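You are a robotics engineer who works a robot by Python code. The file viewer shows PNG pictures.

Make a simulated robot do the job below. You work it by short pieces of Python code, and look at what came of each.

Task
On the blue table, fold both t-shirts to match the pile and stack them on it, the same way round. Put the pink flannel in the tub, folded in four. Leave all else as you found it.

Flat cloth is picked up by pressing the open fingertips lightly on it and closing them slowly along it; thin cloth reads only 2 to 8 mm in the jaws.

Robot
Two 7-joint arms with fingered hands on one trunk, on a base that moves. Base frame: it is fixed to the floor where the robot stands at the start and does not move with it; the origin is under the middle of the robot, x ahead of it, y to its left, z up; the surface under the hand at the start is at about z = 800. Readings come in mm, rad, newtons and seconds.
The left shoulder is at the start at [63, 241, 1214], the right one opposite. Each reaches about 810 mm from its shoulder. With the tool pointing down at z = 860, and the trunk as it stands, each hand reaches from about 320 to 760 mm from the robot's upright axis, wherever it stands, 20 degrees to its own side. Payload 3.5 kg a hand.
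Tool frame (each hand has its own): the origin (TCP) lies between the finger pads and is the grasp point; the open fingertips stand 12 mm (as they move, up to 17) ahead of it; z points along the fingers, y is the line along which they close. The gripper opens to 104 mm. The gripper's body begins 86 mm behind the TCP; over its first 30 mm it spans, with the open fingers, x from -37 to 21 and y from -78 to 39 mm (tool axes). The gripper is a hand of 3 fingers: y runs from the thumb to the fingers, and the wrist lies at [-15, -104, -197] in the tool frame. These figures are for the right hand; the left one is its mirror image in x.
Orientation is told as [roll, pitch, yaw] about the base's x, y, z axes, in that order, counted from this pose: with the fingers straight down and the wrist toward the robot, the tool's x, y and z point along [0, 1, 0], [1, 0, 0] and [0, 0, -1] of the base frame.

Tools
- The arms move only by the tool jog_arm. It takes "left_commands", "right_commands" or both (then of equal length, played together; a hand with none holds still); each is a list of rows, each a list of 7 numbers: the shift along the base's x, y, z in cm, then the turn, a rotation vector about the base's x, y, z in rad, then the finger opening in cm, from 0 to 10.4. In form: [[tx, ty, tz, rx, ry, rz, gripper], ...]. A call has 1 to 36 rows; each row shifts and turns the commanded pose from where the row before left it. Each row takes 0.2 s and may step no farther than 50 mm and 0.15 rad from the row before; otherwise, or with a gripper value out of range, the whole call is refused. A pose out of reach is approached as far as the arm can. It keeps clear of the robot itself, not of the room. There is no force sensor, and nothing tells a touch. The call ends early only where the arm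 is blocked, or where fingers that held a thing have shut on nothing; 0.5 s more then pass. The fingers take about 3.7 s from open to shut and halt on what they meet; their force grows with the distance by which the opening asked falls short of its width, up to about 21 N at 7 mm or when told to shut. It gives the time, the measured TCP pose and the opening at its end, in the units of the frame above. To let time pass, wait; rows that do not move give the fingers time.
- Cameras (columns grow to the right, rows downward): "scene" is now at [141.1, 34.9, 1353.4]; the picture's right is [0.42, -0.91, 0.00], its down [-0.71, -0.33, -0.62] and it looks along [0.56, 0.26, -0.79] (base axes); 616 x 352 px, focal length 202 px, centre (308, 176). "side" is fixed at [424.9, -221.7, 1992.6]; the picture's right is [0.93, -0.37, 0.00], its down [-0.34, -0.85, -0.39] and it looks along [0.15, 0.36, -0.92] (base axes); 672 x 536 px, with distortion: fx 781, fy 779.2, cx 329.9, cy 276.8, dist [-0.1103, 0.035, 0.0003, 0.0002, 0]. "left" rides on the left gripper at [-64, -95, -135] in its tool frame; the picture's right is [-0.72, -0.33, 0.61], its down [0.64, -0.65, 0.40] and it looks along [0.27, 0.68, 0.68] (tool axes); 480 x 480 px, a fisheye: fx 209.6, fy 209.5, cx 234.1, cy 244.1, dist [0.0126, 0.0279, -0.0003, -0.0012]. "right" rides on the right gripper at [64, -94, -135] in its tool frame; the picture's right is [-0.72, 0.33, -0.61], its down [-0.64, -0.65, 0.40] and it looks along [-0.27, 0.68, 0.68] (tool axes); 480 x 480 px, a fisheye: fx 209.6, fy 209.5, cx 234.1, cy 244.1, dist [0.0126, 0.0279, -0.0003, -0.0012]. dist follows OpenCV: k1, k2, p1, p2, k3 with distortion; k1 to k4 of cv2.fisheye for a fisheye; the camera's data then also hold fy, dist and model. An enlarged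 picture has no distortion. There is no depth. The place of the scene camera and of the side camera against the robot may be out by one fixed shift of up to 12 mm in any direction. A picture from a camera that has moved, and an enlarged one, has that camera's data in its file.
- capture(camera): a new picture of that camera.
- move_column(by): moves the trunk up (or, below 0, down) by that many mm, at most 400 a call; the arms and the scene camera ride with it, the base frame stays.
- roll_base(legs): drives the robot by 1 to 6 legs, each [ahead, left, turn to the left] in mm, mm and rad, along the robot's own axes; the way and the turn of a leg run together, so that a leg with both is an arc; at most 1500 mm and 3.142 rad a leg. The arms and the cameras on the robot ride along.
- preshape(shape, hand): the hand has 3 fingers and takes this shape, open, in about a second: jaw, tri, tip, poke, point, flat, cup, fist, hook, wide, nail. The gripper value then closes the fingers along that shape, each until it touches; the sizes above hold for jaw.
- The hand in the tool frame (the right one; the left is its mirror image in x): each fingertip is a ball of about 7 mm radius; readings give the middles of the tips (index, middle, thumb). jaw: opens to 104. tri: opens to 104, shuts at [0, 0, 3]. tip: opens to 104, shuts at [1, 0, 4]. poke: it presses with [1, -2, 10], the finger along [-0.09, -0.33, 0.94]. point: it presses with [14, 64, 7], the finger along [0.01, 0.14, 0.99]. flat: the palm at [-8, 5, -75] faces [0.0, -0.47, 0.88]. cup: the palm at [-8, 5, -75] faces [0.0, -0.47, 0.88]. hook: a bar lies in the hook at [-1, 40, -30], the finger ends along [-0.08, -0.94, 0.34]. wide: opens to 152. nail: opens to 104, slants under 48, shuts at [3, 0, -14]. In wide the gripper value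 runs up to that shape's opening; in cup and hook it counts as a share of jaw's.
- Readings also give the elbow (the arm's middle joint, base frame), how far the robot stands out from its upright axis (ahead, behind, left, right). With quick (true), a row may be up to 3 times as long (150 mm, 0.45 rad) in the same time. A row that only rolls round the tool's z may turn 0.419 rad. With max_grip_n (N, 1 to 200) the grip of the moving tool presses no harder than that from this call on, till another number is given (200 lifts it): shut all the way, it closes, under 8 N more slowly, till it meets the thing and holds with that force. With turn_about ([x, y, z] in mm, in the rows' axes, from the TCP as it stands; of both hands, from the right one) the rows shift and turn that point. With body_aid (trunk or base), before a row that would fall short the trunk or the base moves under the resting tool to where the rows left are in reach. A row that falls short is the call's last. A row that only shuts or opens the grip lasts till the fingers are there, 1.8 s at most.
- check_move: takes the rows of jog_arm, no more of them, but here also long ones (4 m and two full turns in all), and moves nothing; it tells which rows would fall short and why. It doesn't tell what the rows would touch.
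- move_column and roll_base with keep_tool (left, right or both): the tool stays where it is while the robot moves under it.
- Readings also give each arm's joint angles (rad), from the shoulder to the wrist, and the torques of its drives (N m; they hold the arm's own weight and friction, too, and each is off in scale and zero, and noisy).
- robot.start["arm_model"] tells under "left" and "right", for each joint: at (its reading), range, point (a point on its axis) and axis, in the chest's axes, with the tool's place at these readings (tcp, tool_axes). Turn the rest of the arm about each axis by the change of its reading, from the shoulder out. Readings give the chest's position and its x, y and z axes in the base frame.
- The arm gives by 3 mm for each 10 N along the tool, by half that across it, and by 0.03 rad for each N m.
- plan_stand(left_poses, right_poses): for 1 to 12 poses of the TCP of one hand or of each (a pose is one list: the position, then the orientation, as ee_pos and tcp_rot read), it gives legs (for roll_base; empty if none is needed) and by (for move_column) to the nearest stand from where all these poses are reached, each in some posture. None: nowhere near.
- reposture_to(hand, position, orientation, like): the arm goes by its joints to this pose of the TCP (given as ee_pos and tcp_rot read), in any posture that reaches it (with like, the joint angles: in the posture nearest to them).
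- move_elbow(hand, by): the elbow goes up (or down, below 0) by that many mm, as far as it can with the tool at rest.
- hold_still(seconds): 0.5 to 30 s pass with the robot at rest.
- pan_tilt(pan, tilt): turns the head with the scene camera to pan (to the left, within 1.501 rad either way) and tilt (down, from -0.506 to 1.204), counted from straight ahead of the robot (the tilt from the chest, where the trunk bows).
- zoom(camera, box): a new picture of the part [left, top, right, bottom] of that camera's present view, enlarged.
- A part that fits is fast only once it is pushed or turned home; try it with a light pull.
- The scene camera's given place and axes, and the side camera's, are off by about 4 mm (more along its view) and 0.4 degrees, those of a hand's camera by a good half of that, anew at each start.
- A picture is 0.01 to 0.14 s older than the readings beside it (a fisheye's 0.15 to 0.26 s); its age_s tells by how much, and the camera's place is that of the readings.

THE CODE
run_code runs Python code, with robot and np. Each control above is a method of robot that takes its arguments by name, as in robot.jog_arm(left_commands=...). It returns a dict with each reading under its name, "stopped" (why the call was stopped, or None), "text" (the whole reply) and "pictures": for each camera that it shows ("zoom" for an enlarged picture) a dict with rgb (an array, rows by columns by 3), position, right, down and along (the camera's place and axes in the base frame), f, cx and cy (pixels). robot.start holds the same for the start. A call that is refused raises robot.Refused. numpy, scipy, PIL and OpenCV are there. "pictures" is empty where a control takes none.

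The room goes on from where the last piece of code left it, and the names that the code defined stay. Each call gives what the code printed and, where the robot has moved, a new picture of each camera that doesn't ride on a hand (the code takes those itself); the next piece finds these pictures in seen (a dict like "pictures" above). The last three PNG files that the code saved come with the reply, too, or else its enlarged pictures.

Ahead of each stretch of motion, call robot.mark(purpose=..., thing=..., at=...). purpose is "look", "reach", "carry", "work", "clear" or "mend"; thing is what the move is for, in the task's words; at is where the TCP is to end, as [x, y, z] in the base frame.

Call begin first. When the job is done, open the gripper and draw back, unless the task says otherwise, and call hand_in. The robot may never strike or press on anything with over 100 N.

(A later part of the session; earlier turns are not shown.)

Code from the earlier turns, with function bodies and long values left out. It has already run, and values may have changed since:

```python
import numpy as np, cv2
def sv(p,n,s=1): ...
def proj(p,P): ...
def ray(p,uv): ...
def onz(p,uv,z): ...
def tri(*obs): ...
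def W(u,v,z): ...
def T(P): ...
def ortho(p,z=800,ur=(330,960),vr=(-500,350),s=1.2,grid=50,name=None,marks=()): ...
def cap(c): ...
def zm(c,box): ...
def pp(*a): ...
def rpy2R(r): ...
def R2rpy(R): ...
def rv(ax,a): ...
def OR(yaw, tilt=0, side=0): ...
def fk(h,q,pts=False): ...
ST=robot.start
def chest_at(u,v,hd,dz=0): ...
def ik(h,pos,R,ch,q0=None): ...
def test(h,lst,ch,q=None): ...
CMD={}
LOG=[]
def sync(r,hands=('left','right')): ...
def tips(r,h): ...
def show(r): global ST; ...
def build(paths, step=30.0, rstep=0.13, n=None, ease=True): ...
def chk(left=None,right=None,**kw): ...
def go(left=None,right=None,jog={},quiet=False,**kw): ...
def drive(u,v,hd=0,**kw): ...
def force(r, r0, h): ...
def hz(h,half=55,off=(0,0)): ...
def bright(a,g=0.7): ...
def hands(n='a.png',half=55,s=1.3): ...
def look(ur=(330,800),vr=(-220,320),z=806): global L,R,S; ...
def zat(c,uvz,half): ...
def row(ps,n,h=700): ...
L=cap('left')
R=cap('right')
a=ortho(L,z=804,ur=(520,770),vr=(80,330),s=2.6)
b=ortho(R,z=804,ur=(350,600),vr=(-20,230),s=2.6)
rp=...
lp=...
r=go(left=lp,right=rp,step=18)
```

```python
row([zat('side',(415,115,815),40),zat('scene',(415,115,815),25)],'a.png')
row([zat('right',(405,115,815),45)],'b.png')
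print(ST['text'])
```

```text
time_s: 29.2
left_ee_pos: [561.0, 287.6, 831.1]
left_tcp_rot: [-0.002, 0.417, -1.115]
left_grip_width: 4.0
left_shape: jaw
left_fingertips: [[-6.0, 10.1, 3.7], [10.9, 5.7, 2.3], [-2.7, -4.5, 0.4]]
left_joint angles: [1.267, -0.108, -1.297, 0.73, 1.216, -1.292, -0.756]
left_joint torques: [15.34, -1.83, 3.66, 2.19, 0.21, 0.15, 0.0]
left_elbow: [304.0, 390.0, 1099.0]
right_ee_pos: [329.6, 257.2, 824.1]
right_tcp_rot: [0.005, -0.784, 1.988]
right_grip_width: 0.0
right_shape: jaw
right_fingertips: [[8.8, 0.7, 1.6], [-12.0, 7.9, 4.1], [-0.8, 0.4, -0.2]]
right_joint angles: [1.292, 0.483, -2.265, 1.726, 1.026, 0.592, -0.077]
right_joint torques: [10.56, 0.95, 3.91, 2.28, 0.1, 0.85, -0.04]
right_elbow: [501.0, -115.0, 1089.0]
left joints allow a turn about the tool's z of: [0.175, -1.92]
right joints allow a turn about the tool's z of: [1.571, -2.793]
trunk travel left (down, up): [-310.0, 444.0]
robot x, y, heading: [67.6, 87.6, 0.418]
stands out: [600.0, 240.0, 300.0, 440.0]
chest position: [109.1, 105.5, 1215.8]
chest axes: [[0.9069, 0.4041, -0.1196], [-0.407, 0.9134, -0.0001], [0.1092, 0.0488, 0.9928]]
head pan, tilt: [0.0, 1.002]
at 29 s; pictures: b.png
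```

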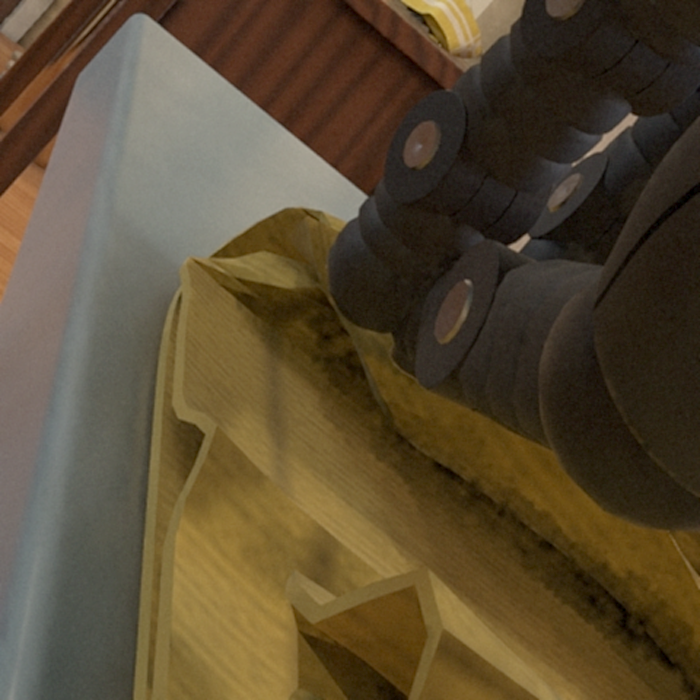

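View /workdir/runs/start0/a.png

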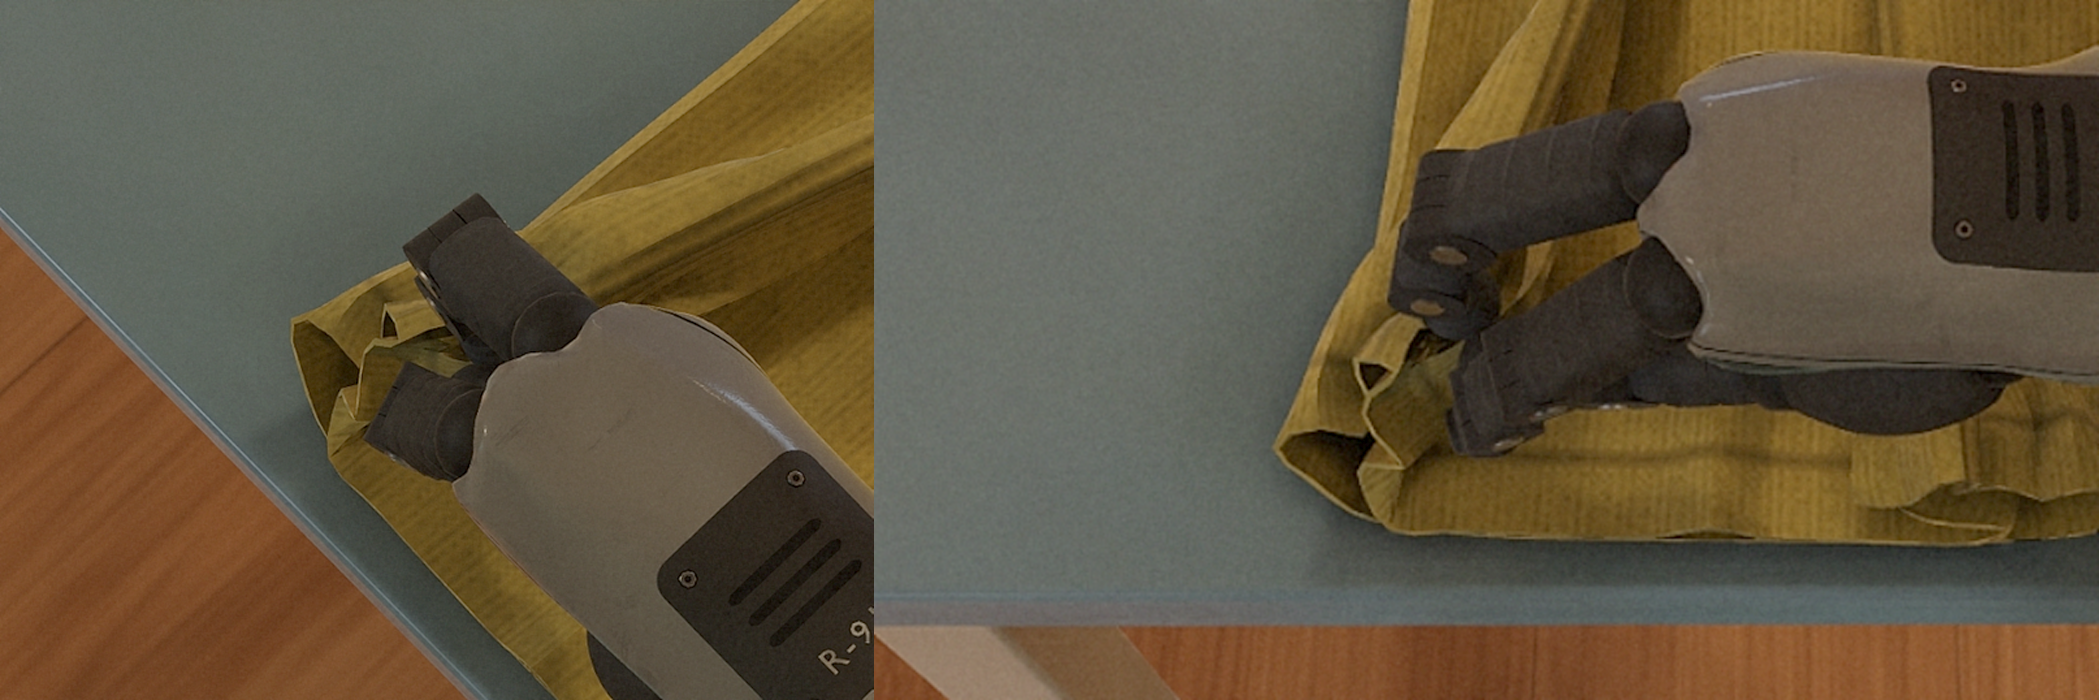

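```python
robot.mark(purpose='clear',thing='yellow t-shirt',at=W(610,0,885).tolist())
r=go(right=[((405,92,825),None,22)],left=[((629,30,834),None,24)],n=5,ease=False,quiet=True)
r=go(right=[((405,62,838),OR(90,40),26),((410,10,885),OR(70,20),34)],left=[((629,2,847),OR(-88,-20),28),((600,60,905),OR(-75,-5),34)],step=25)
look()
row([zat('side',(415,115,815),40),zat('scene',(415,115,815),25)],'c.png',550)
```

```text
t 33.0 stopped: None
  left uvz [600.1  60.  904.7] cmd [600.  60. 905.] dR 0.004 grip 33.0 q [ 1.31  0.38 -1.36  1.49  1.37 -1.06 -0.28]
      tips [[600.4, 36.1, 898.5], [616.5, 40.5, 898.1], [593.2, 84.3, 903.9]] tq [15.33, -0.86, 6.16, 1.22, 0.32, 0.33, -0.03]
  right uvz [410.4   9.2 885.2] cmd [410.  10. 885.] dR 0.002 grip 33.2 q [ 0.63  0.92 -1.19  2.36  0.7  -0.62  0.11]
      tips [[412.5, 34.0, 889.8], [428.9, 27.0, 889.9], [402.7, -12.0, 874.1]] tq [6.78, 3.93, 3.38, 3.76, 0.13, 0.91, -0.06]
at 33 s; pictures: scene, side, a.png, b.png, c.png
```

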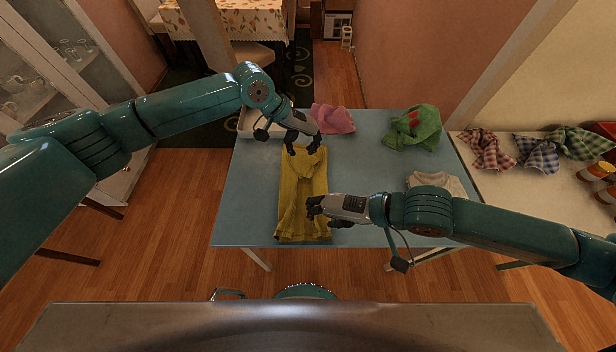

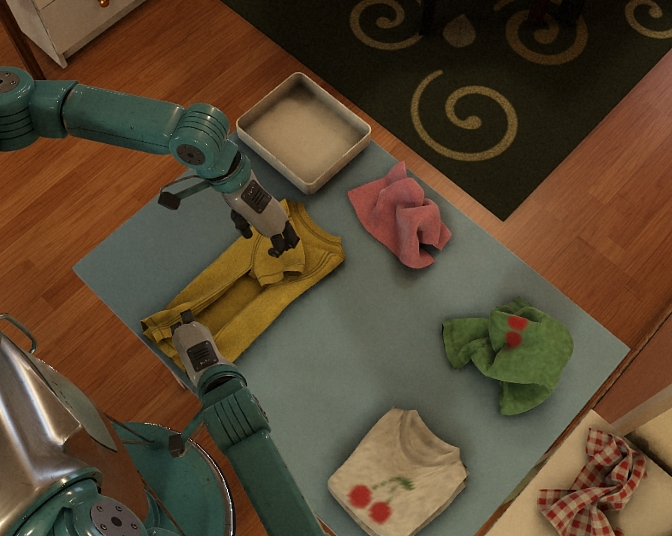

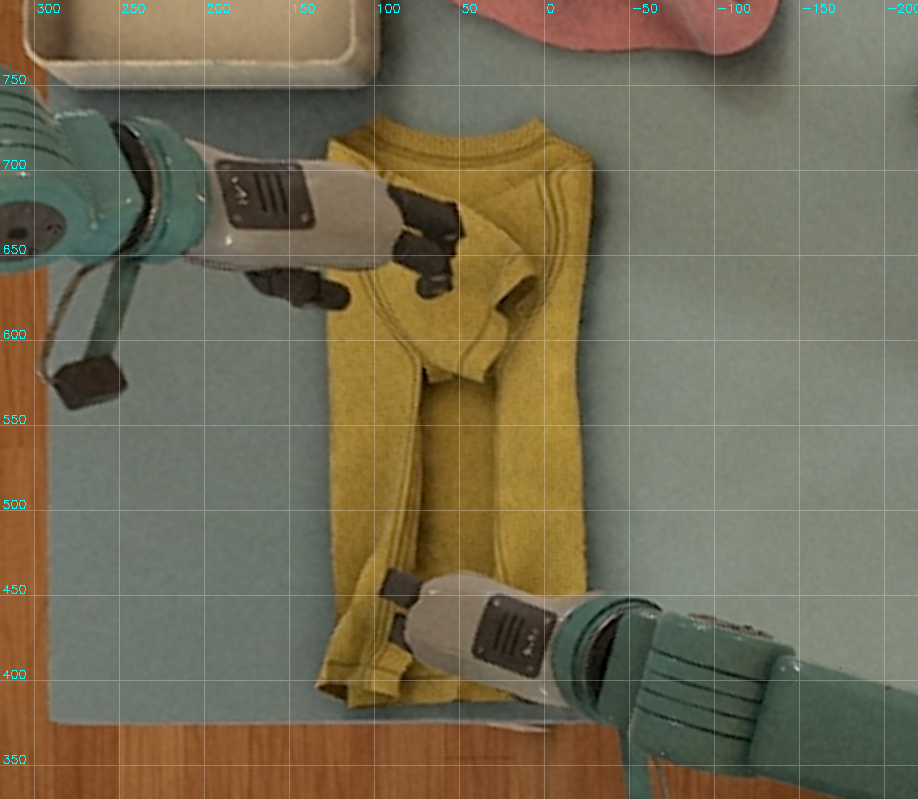

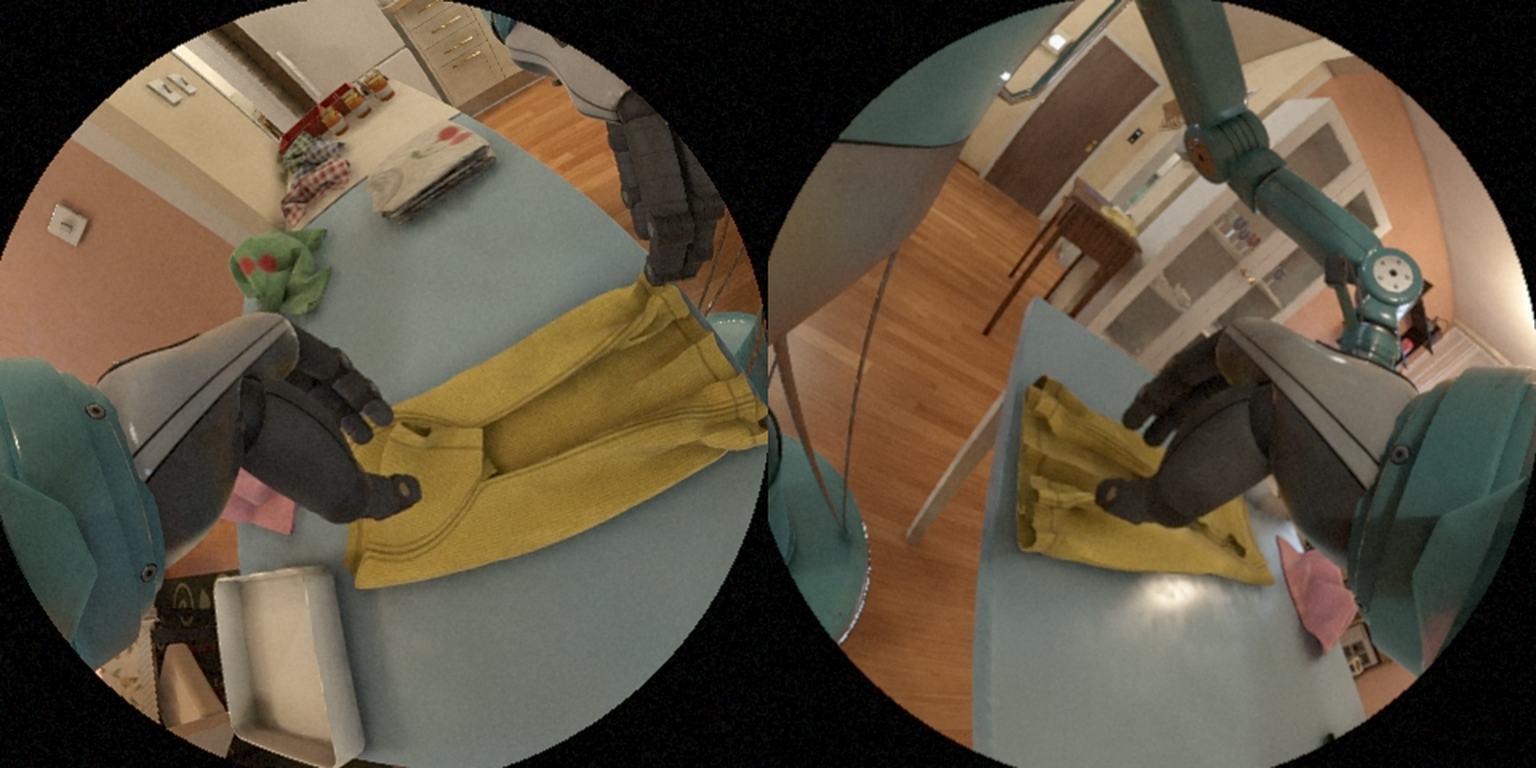

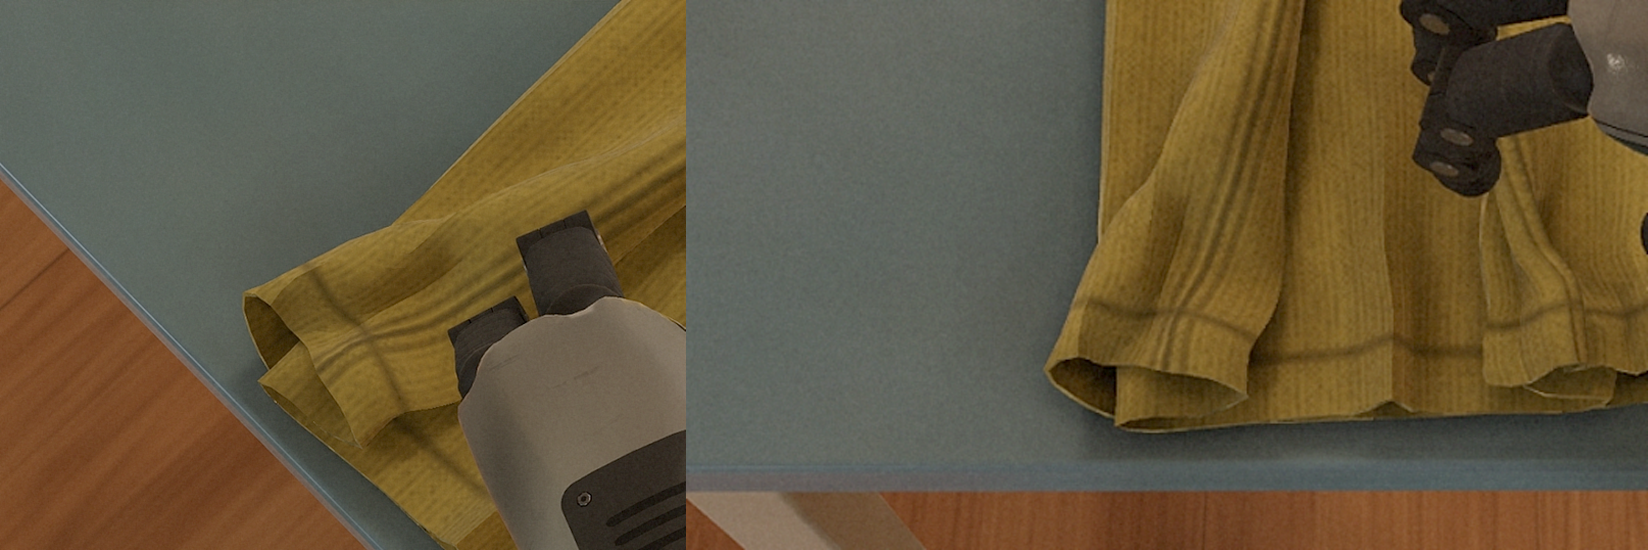

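```python
robot.mark(purpose='reach',thing='yellow t-shirt, hem',at=W(402,-3,812).tolist())
lp=[((500,135,895),OR(-45,0),32),((415,115,860),OR(-27,3),32),((402,107,836),OR(-25,3),32)]
rp=[((405,-12,880),OR(45,10),32),((402,-8,858),OR(27,4),32),((402,-3,836),OR(25,4),32)]
chk(left=lp,right=rp,step=36)
r=go(left=lp,right=rp,step=36)
L=cap('left');R=cap('right')
a=ortho(L,z=806,ur=(340,560),vr=(-60,180),s=2.8);b=ortho(R,z=806,ur=(340,560),vr=(-60,180),s=2.8)
sv(np.hstack([a,b]),'c.png')
hands(half=70)
```

```text
9 rows: left hand would fall short: row 8, 9 (row 8: the arm would meet the robot's body; short by 6.0 mm and 0.017 rad; the last pose is in reach with the trunk moved by 50.0 mm; with body_aid the robot looks for a place from which the rows are in reach)
right hand would fall short: row 5, 7, 8 (row 5: joint 4 at its end (1 is at the shoulder); short by 1.0 mm and 0.052 rad; the last pose is in reach with the trunk moved by 50.0 mm; with body_aid the robot looks for a place from which the rows are in reach)
left fingertips at the last pose, as now bent (base frame): [[348.0, 255.0, 833.0], [349.0, 272.0, 833.0], [299.0, 262.0, 831.0]]
right fingertips at the last pose, as now bent (base frame): [[380.0, 183.0, 833.0], [393.0, 172.0, 833.0], [352.0, 142.0, 831.0]]
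time_s: 34.4
left_ee_pos: [397.5, 327.0, 894.0]
left_tcp_rot: [-0.002, -0.007, -0.345]
left_grip_width: 31.7
left_shape: jaw
left_fingertips: [[-6.0, 22.3, 4.0], [10.5, 23.7, 3.5], [-0.4, -24.2, 2.7]]
left_joint angles: [1.051, 0.801, -1.339, 2.246, 0.686, -1.119, 0.684]
left_joint torques: [10.67, 1.68, 4.9, 1.69, -0.15, 0.47, 0.0]
left_elbow: [121.0, 590.0, 1082.0]
right_ee_pos: [375.5, 155.3, 879.3]
right_tcp_rot: [0.005, -0.19, 1.23]
right_grip_width: 31.9
right_shape: jaw
right_fingertips: [[6.9, 23.6, 4.2], [-10.6, 23.4, 4.0], [-0.2, -23.7, 3.6]]
right_joint angles: [0.4, 0.787, -1.044, 2.51, 0.234, -1.127, 0.557]
right_joint torques: [4.95, 2.83, 2.65, 4.23, -0.32, 0.7, -0.07]
right_elbow: [376.0, -254.0, 996.0]
right hand out of reach, approached as far as the arm can: row 5 (row 5: joint 4 at its end (1 is at the shoulder); short by 1.0 mm and 0.052 rad)
left joints allow a turn
t 34.4 stopped: None
  left uvz [496.3 136.5 894. ] cmd [402. 107. 836.] dR 0.332 grip 31.7 q [ 1.05  0.8  -1.34  2.25  0.69 -1.12  0.68]
      tips [[508.2, 116.7, 890.2], [520.7, 127.6, 890.6], [478.6, 152.9, 891.1]] tq [10.67, 1.68, 4.9, 1.69, -0.15, 0.47, 0.0]
  right uvz [406.2 -11.3 879.3] cmd [402.  -3. 836.] dR 0.393 grip 31.9 q [ 0.4   0.79 -1.04  2.51  0.23 -1.13  0.56]
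      tips [[417.7, 10.8, 879.7], [430.2, -1.4, 879.7], [390.7, -27.8, 871.3]] tq [4.95, 2.83, 2.65, 4.23, -0.32, 0.7, -0.07]
at 34 s; pictures: scene, side, c.png, a.png
```

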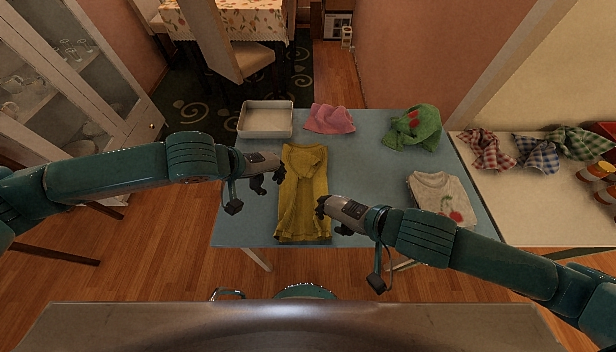

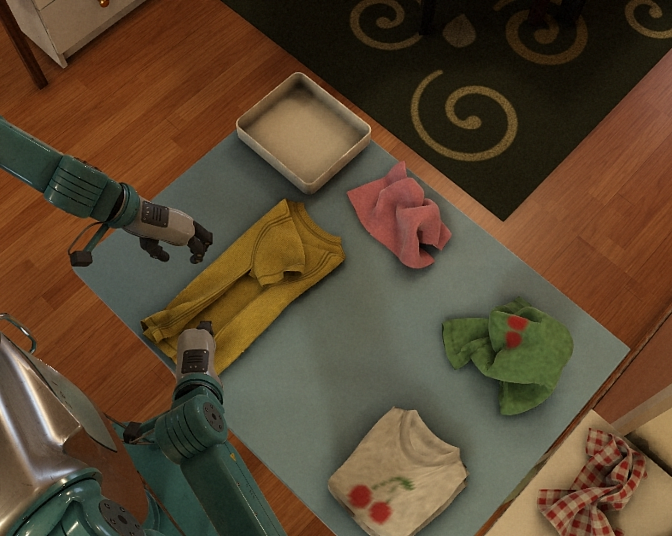

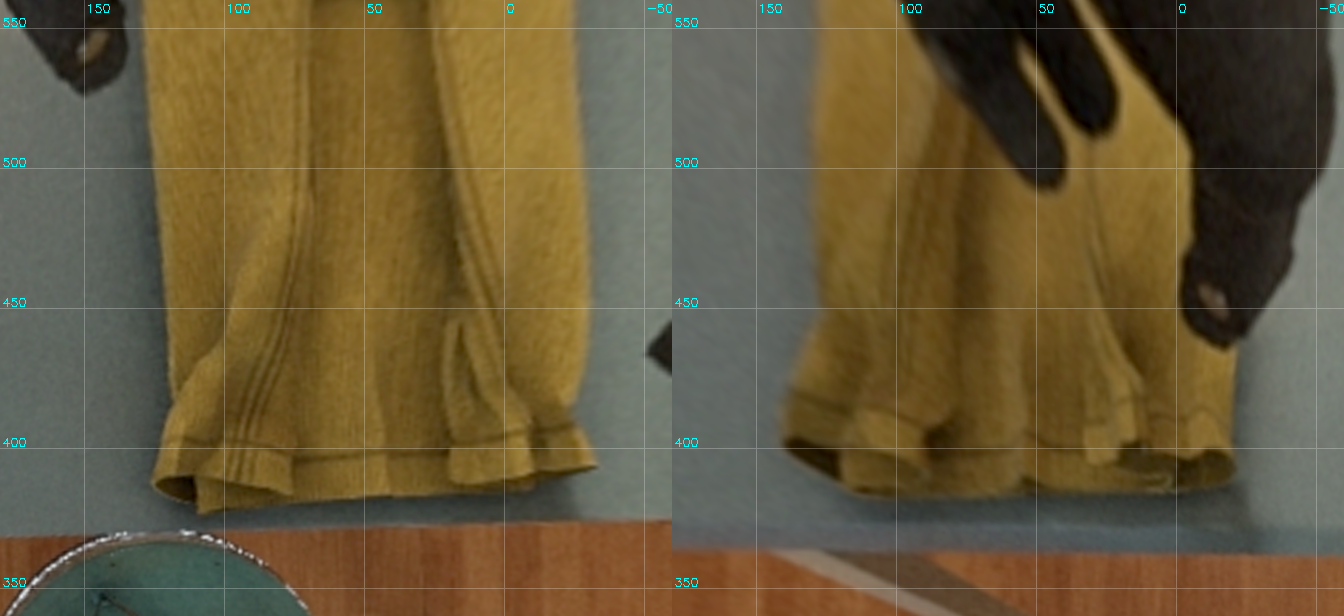

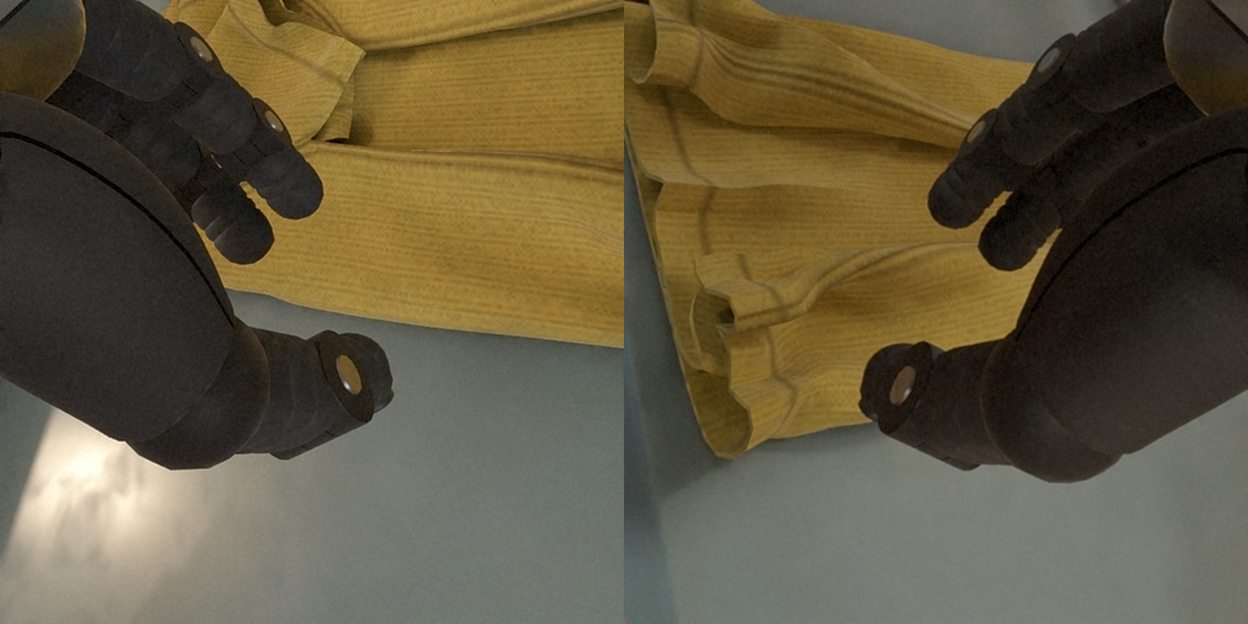

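```python
sync(ST)
def chk(left=None,right=None,verbose=True,**kw):
    paths={h:p for h,p in (('left',left),('right',right)) if p}
    out,end=build(paths,**kw)
    n=len(next(iter(out.values())))
    t=robot.check_move(**{h+'_commands':v[:36] for h,v in out.items()})['text']
    ok=t.startswith('every row is in reach')
    if verbose or not ok: print(n,'rows:','OK' if ok else '\n'.join(l[:260] for l in t.split('\n') if 'fingertips' not in l))
    return ok
class Short(Exception): pass
def go(left=None,right=None,jog={},quiet=False,check=True,**kw):
    global ST
    if check and not chk(left,right,verbose=False,**kw): raise Short('not moved')
    paths={h:p for h,p in (('left',left),('right',right)) if p}
    out,end=build(paths,**kw)
    n=len(next(iter(out.values())))
    bad=False
    for a in range(0,n,36):
        r=robot.jog_arm(**{h+'_commands':v[a:a+36] for h,v in out.items()},**jog)
        bad=bool(r['stopped']) or 'out of reach' in r['text']
        if bad: break
    for h in end: CMD[h]=end[h]
    LOG.append(r);ST=r
    if bad:
        print([l for l in r['text'].split('\n') if 'reach' in l or 'stop' in l],r['stopped']); sync(r,tuple(end)); show(r); raise Short('fell short')
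    if not quiet: show(r)
    return r
for y in (30,35,40,45):
    print(y)
    chk(left=[((420,118,855),OR(-y,3),32),((400,106,811),OR(-y,3),32)],right=[((403,-8,850),OR(y+3,4),32),((402,-3,811),OR(y,4),32)],step=30)
```

```text
30
7 rows: right hand would fall short: row 3, 4 (row 3: the arm would meet the robot's body; short by 9.0 mm and 0.07 rad; another posture of the arm reaches the last pose; with body_aid the robot looks for a place from which the rows are in reach)
35
7 rows: OK
40
7 rows: OK
45
7 rows: OK
at 34 s; pictures: scene, side
```

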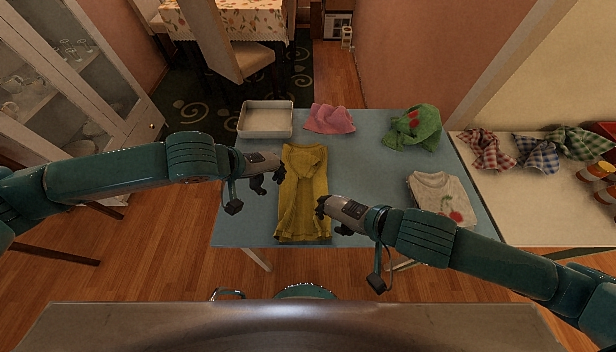

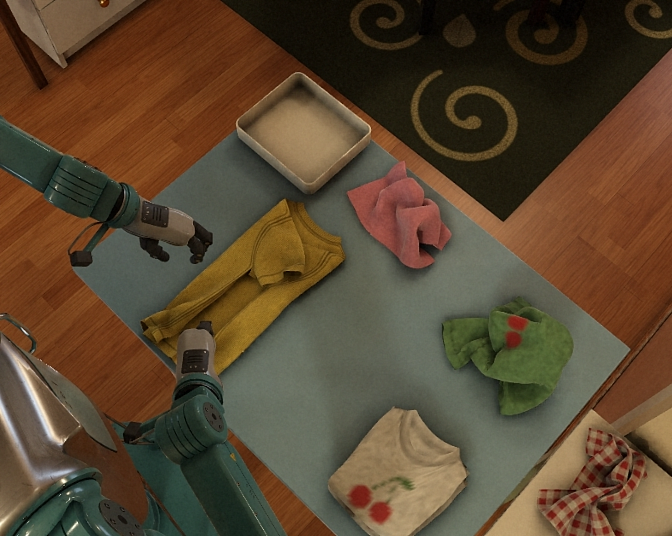

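```python
robot.mark(purpose='reach',thing='yellow t-shirt, hem',at=W(400,-3,812).tolist())
r=go(left=[((420,120,865),OR(-37,3),34),((399,108,835),OR(-36,5),34),((399,108,813),OR(-36,5),34)],
     right=[((403,-8,862),OR(41,5),34),((400,-3,835),OR(37,6),34),((400,-3,813),OR(37,6),34)],step=22)
hands(half=60)
```

```text
9 rows: right hand would fall short: row 6 (row 6: the arm would meet the robot's body; short by 11.0 mm and 0.035 rad; another posture of the arm reaches the last pose; with body_aid the robot looks for a place from which the rows are in reach)
Traceback (most recent call last):
  File "code25", line 3, in <module>
    r=go(left=[((420,120,865),OR(-37,3),34),((399,108,835),OR(-36,5),34),((399,108,813),OR(-36,5),34)],
  File "code24", line 14, in go
    if check and not chk(left,right,verbose=False,**kw): raise Short('not moved')
                                                         ^^^^^^^^^^^^^^^^^^^^^^^^
Short: not moved
at 34 s; pictures: scene, side
```

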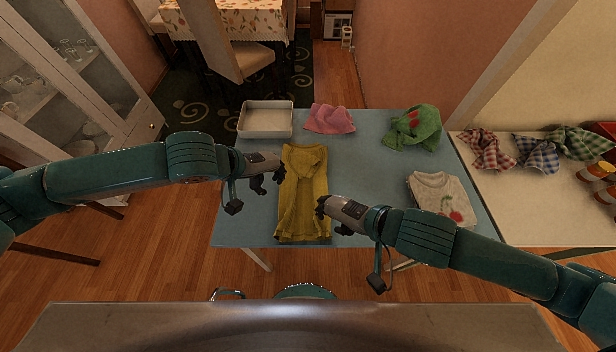

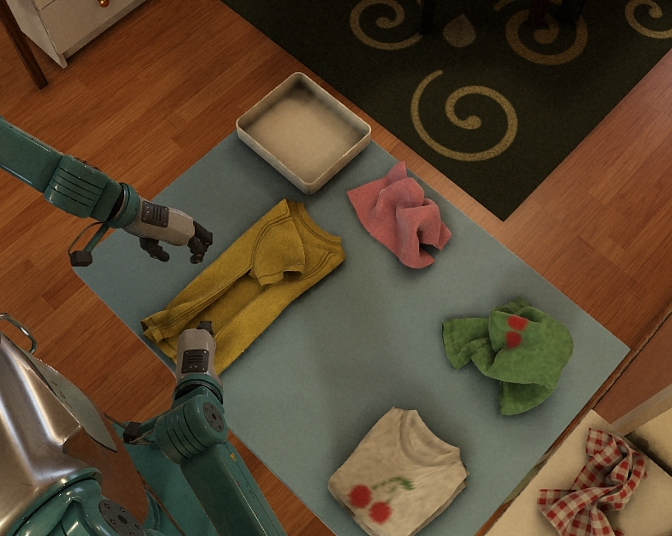

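```python
r=go(left=[((420,120,865),OR(-40,3),34),((398,108,835),OR(-38,5),34),((398,108,813),OR(-38,5),34)],
     right=[((403,-8,860),OR(45,5),34),((399,-3,835),OR(43,5),34),((399,-3,813),OR(41,6),34)],step=22)
hands(half=60)
```

```text
t 36.6 stopped: None
  left uvz [398.1 107.3 814.4] cmd [398. 108. 813.] dR 0.002 grip 33.4 q [ 0.7   0.73 -1.53  2.35  0.   -1.19  1.01]
      tips [[413.3, 87.9, 812.8], [423.9, 100.7, 812.4], [378.4, 122.0, 809.0]] tq [6.3, 2.47, 2.51, 3.1, -0.07, 0.17, 0.01]
  right uvz [398.8  -2.8 814.6] cmd [399.  -3. 813.] dR 0.008 grip 33.4 q [ 0.31  0.68 -1.11  2.34  0.07 -1.14  0.6 ]
      tips [[412.7, 18.1, 813.2], [424.1, 4.6, 813.3], [381.5, -18.2, 808.7]] tq [3.24, 2.21, 1.26, 3.89, -0.04, 0.25, -0.04]
at 37 s; pictures: scene, side, a.png
```

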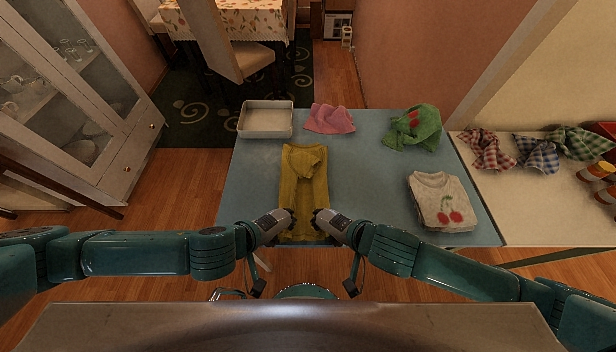

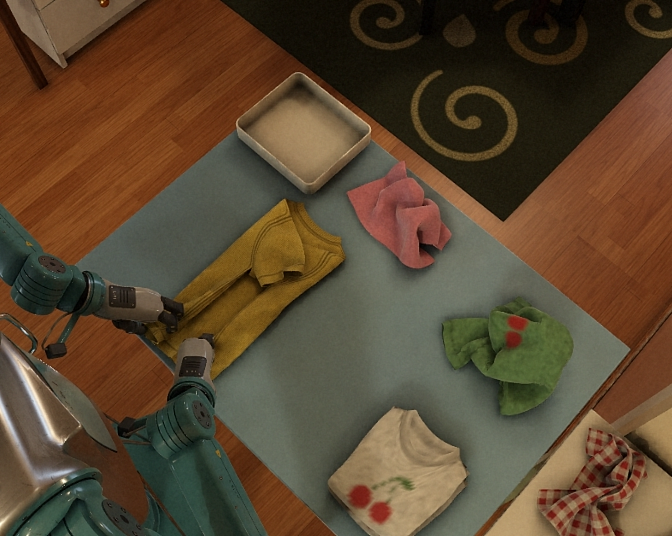

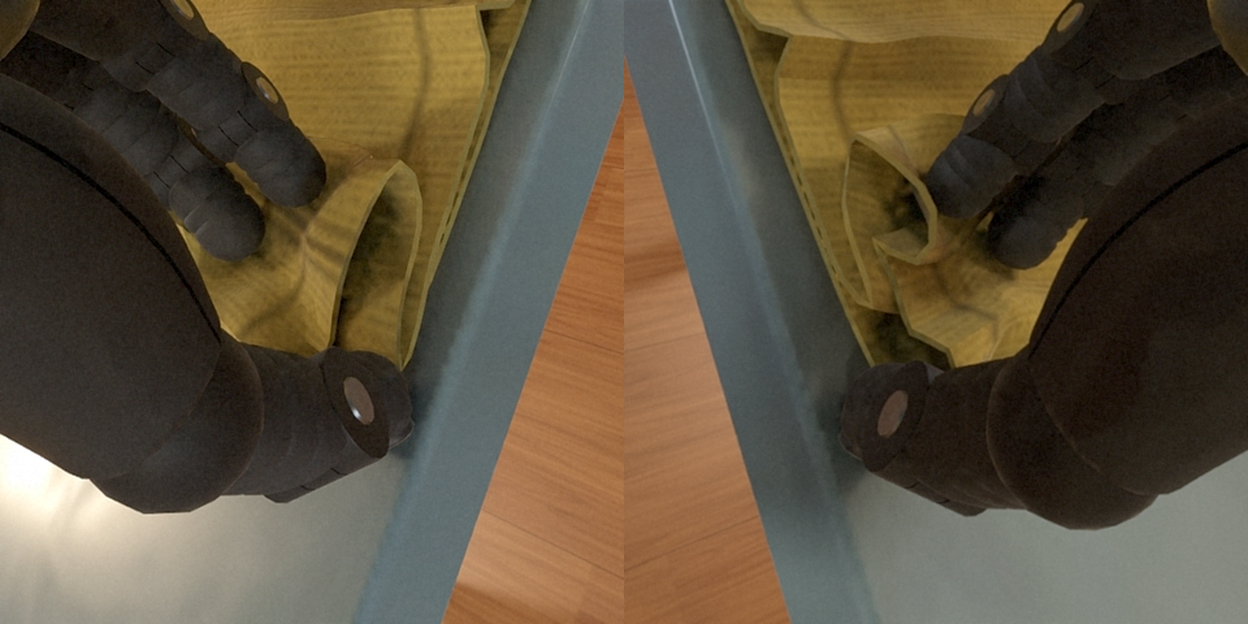

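```python
robot.mark(purpose='work',thing='yellow t-shirt, fold hem up to the neck',at=W(685,-2,835).tolist())
r=go(left=[((409,103,812),OR(-38,4),0)],right=[((410,2,812),OR(41,5),0)],n=8,ease=False,jog=dict(max_grip_n=12))
hands(half=60,n='c.png')
r=go(left=[((420,104,840),OR(-38,2),0),((470,104,895),OR(-32,-4),0)],right=[((421,1,840),OR(41,2),0),((471,1,895),OR(32,-4),0)],step=22)
hands(half=90)
row([zat('scene',(480,50,840),60),zat('side',(480,50,840),120)],'b.png')
```

```text
t 38.7 stopped: None
  left uvz [408.4 102.4 813.5] cmd [409. 103. 812.] dR 0.003 grip 8.8 q [ 0.72  0.71 -1.51  2.32  0.05 -1.2   0.99]
      tips [[411.9, 92.2, 811.5], [422.4, 104.9, 810.6], [402.9, 104.0, 812.2]] tq [7.04, 1.62, 3.04, 2.83, -0.29, 0.01, -0.01]
  right uvz [409.6   2.  813.6] cmd [410.   2. 812.] dR 0.008 grip 10.1 q [ 0.35  0.65 -1.1   2.31  0.11 -1.15  0.59]
      tips [[412.4, 13.4, 811.6], [422.7, -0.3, 812.5], [405.0, -1.2, 811.4]] tq [4.62, 2.72, 2.35, 3.51, -0.27, 0.38, -0.08]
t 40.8 stopped: None
  left uvz [469.7 104.2 895.1] cmd [470. 104. 895.] dR 0.005 grip 7.9 q [ 1.    0.59 -1.31  2.29  0.55 -1.48  0.96]
      tips [[473.9, 94.7, 891.9], [481.4, 109.2, 893.3], [463.9, 105.4, 894.6]] tq [9.53, 0.05, 4.89, 2.62, -0.46, 0.2, 0.05]
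  right uvz [471.6   1.4 895. ] cmd [471.   1. 895.] dR 0.009 grip 5.9 q [ 0.66  0.45 -0.96  2.27  0.44 -1.65  0.64]
      tips [[476.3, 10.7, 890.4], [483.1, -4.0, 892.6], [464.7, -1.1, 893.4]] tq [8.0, 0.92, 3.21, 4.0, -0.32, 0.39, 0.0]
at 41 s; pictures: scene, side, c.png, a.png
```

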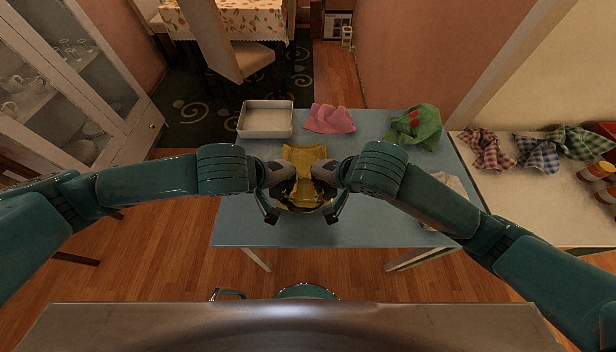

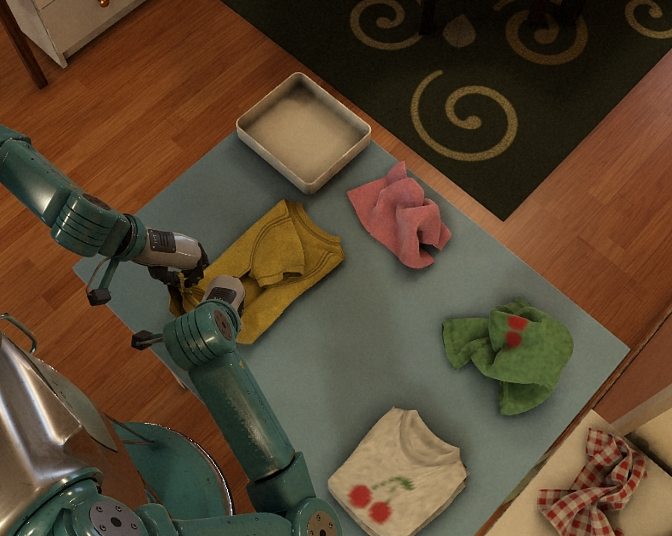

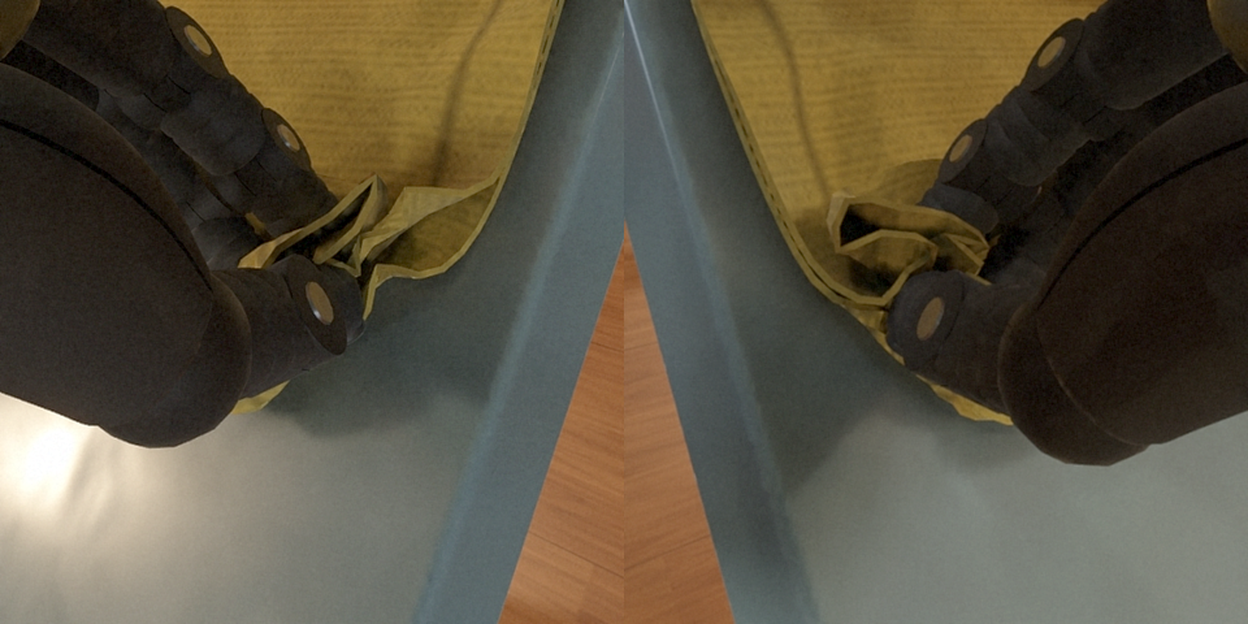

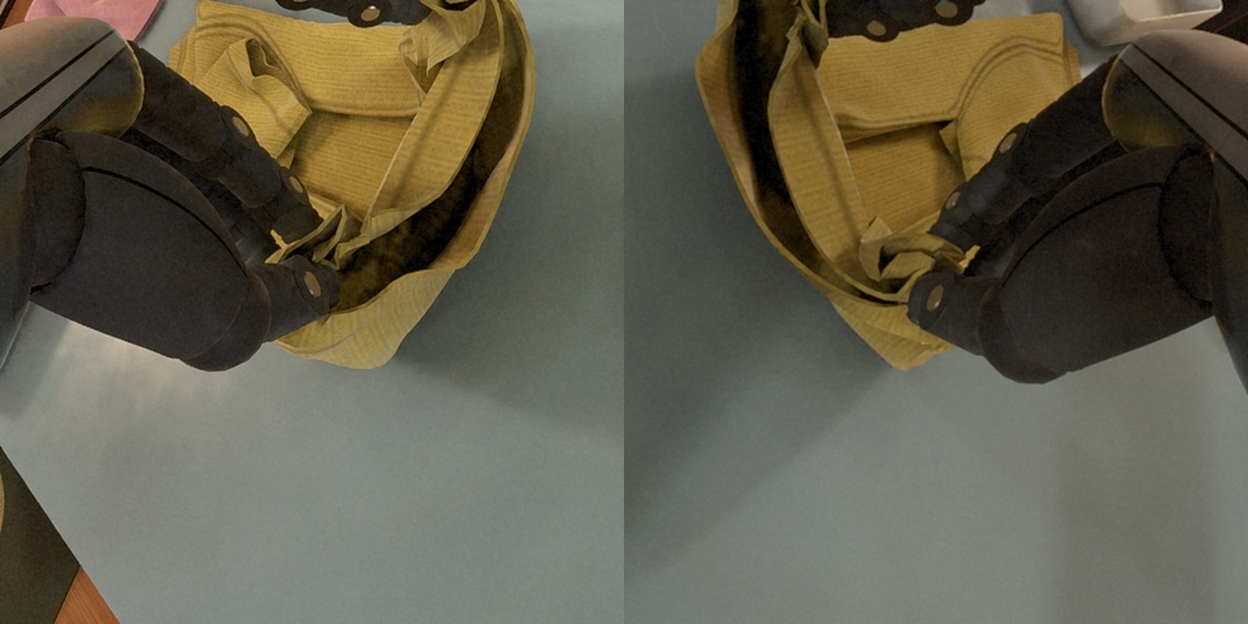

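```python
r=go(left=[((545,110,922),OR(-26,-8),0),((620,112,895),OR(-22,-14),0),((668,112,850),OR(-20,-18),0),((678,112,835),OR(-20,-18),0)],
     right=[((545,-6,922),OR(26,-8),0),((620,-8,895),OR(22,-14),0),((668,-8,850),OR(20,-18),0),((678,-8,835),OR(20,-18),0)],step=22)
look(ur=(450,800),vr=(-120,220),z=812)
row([zat('scene',(630,50,820),45),hz('right',110)],'c.png')
```

```text
t 44.2 stopped: None
  left uvz [678.1 111.8 834.6] cmd [678. 112. 835.] dR 0.007 grip 7.9 q [ 1.2   0.17 -1.21  1.03  0.87 -1.23  0.45]
      tips [[683.2, 103.6, 829.4], [687.1, 118.6, 829.2], [672.2, 111.8, 835.4]] tq [15.49, -0.68, 4.04, 2.23, -0.19, 0.31, -0.04]
  right uvz [678.1  -8.  835.1] cmd [678.  -8. 835.] dR 0.004 grip 5.7 q [ 1.04  0.08 -0.86  1.03  0.6  -1.36  0.3 ]
      tips [[682.3, -1.5, 828.2], [687.5, -15.9, 831.1], [671.2, -10.3, 835.1]] tq [14.01, -0.53, 2.98, 4.2, -0.15, 0.39, -0.01]
at 45 s; pictures: scene, side, a.png, b.png, c.png
```

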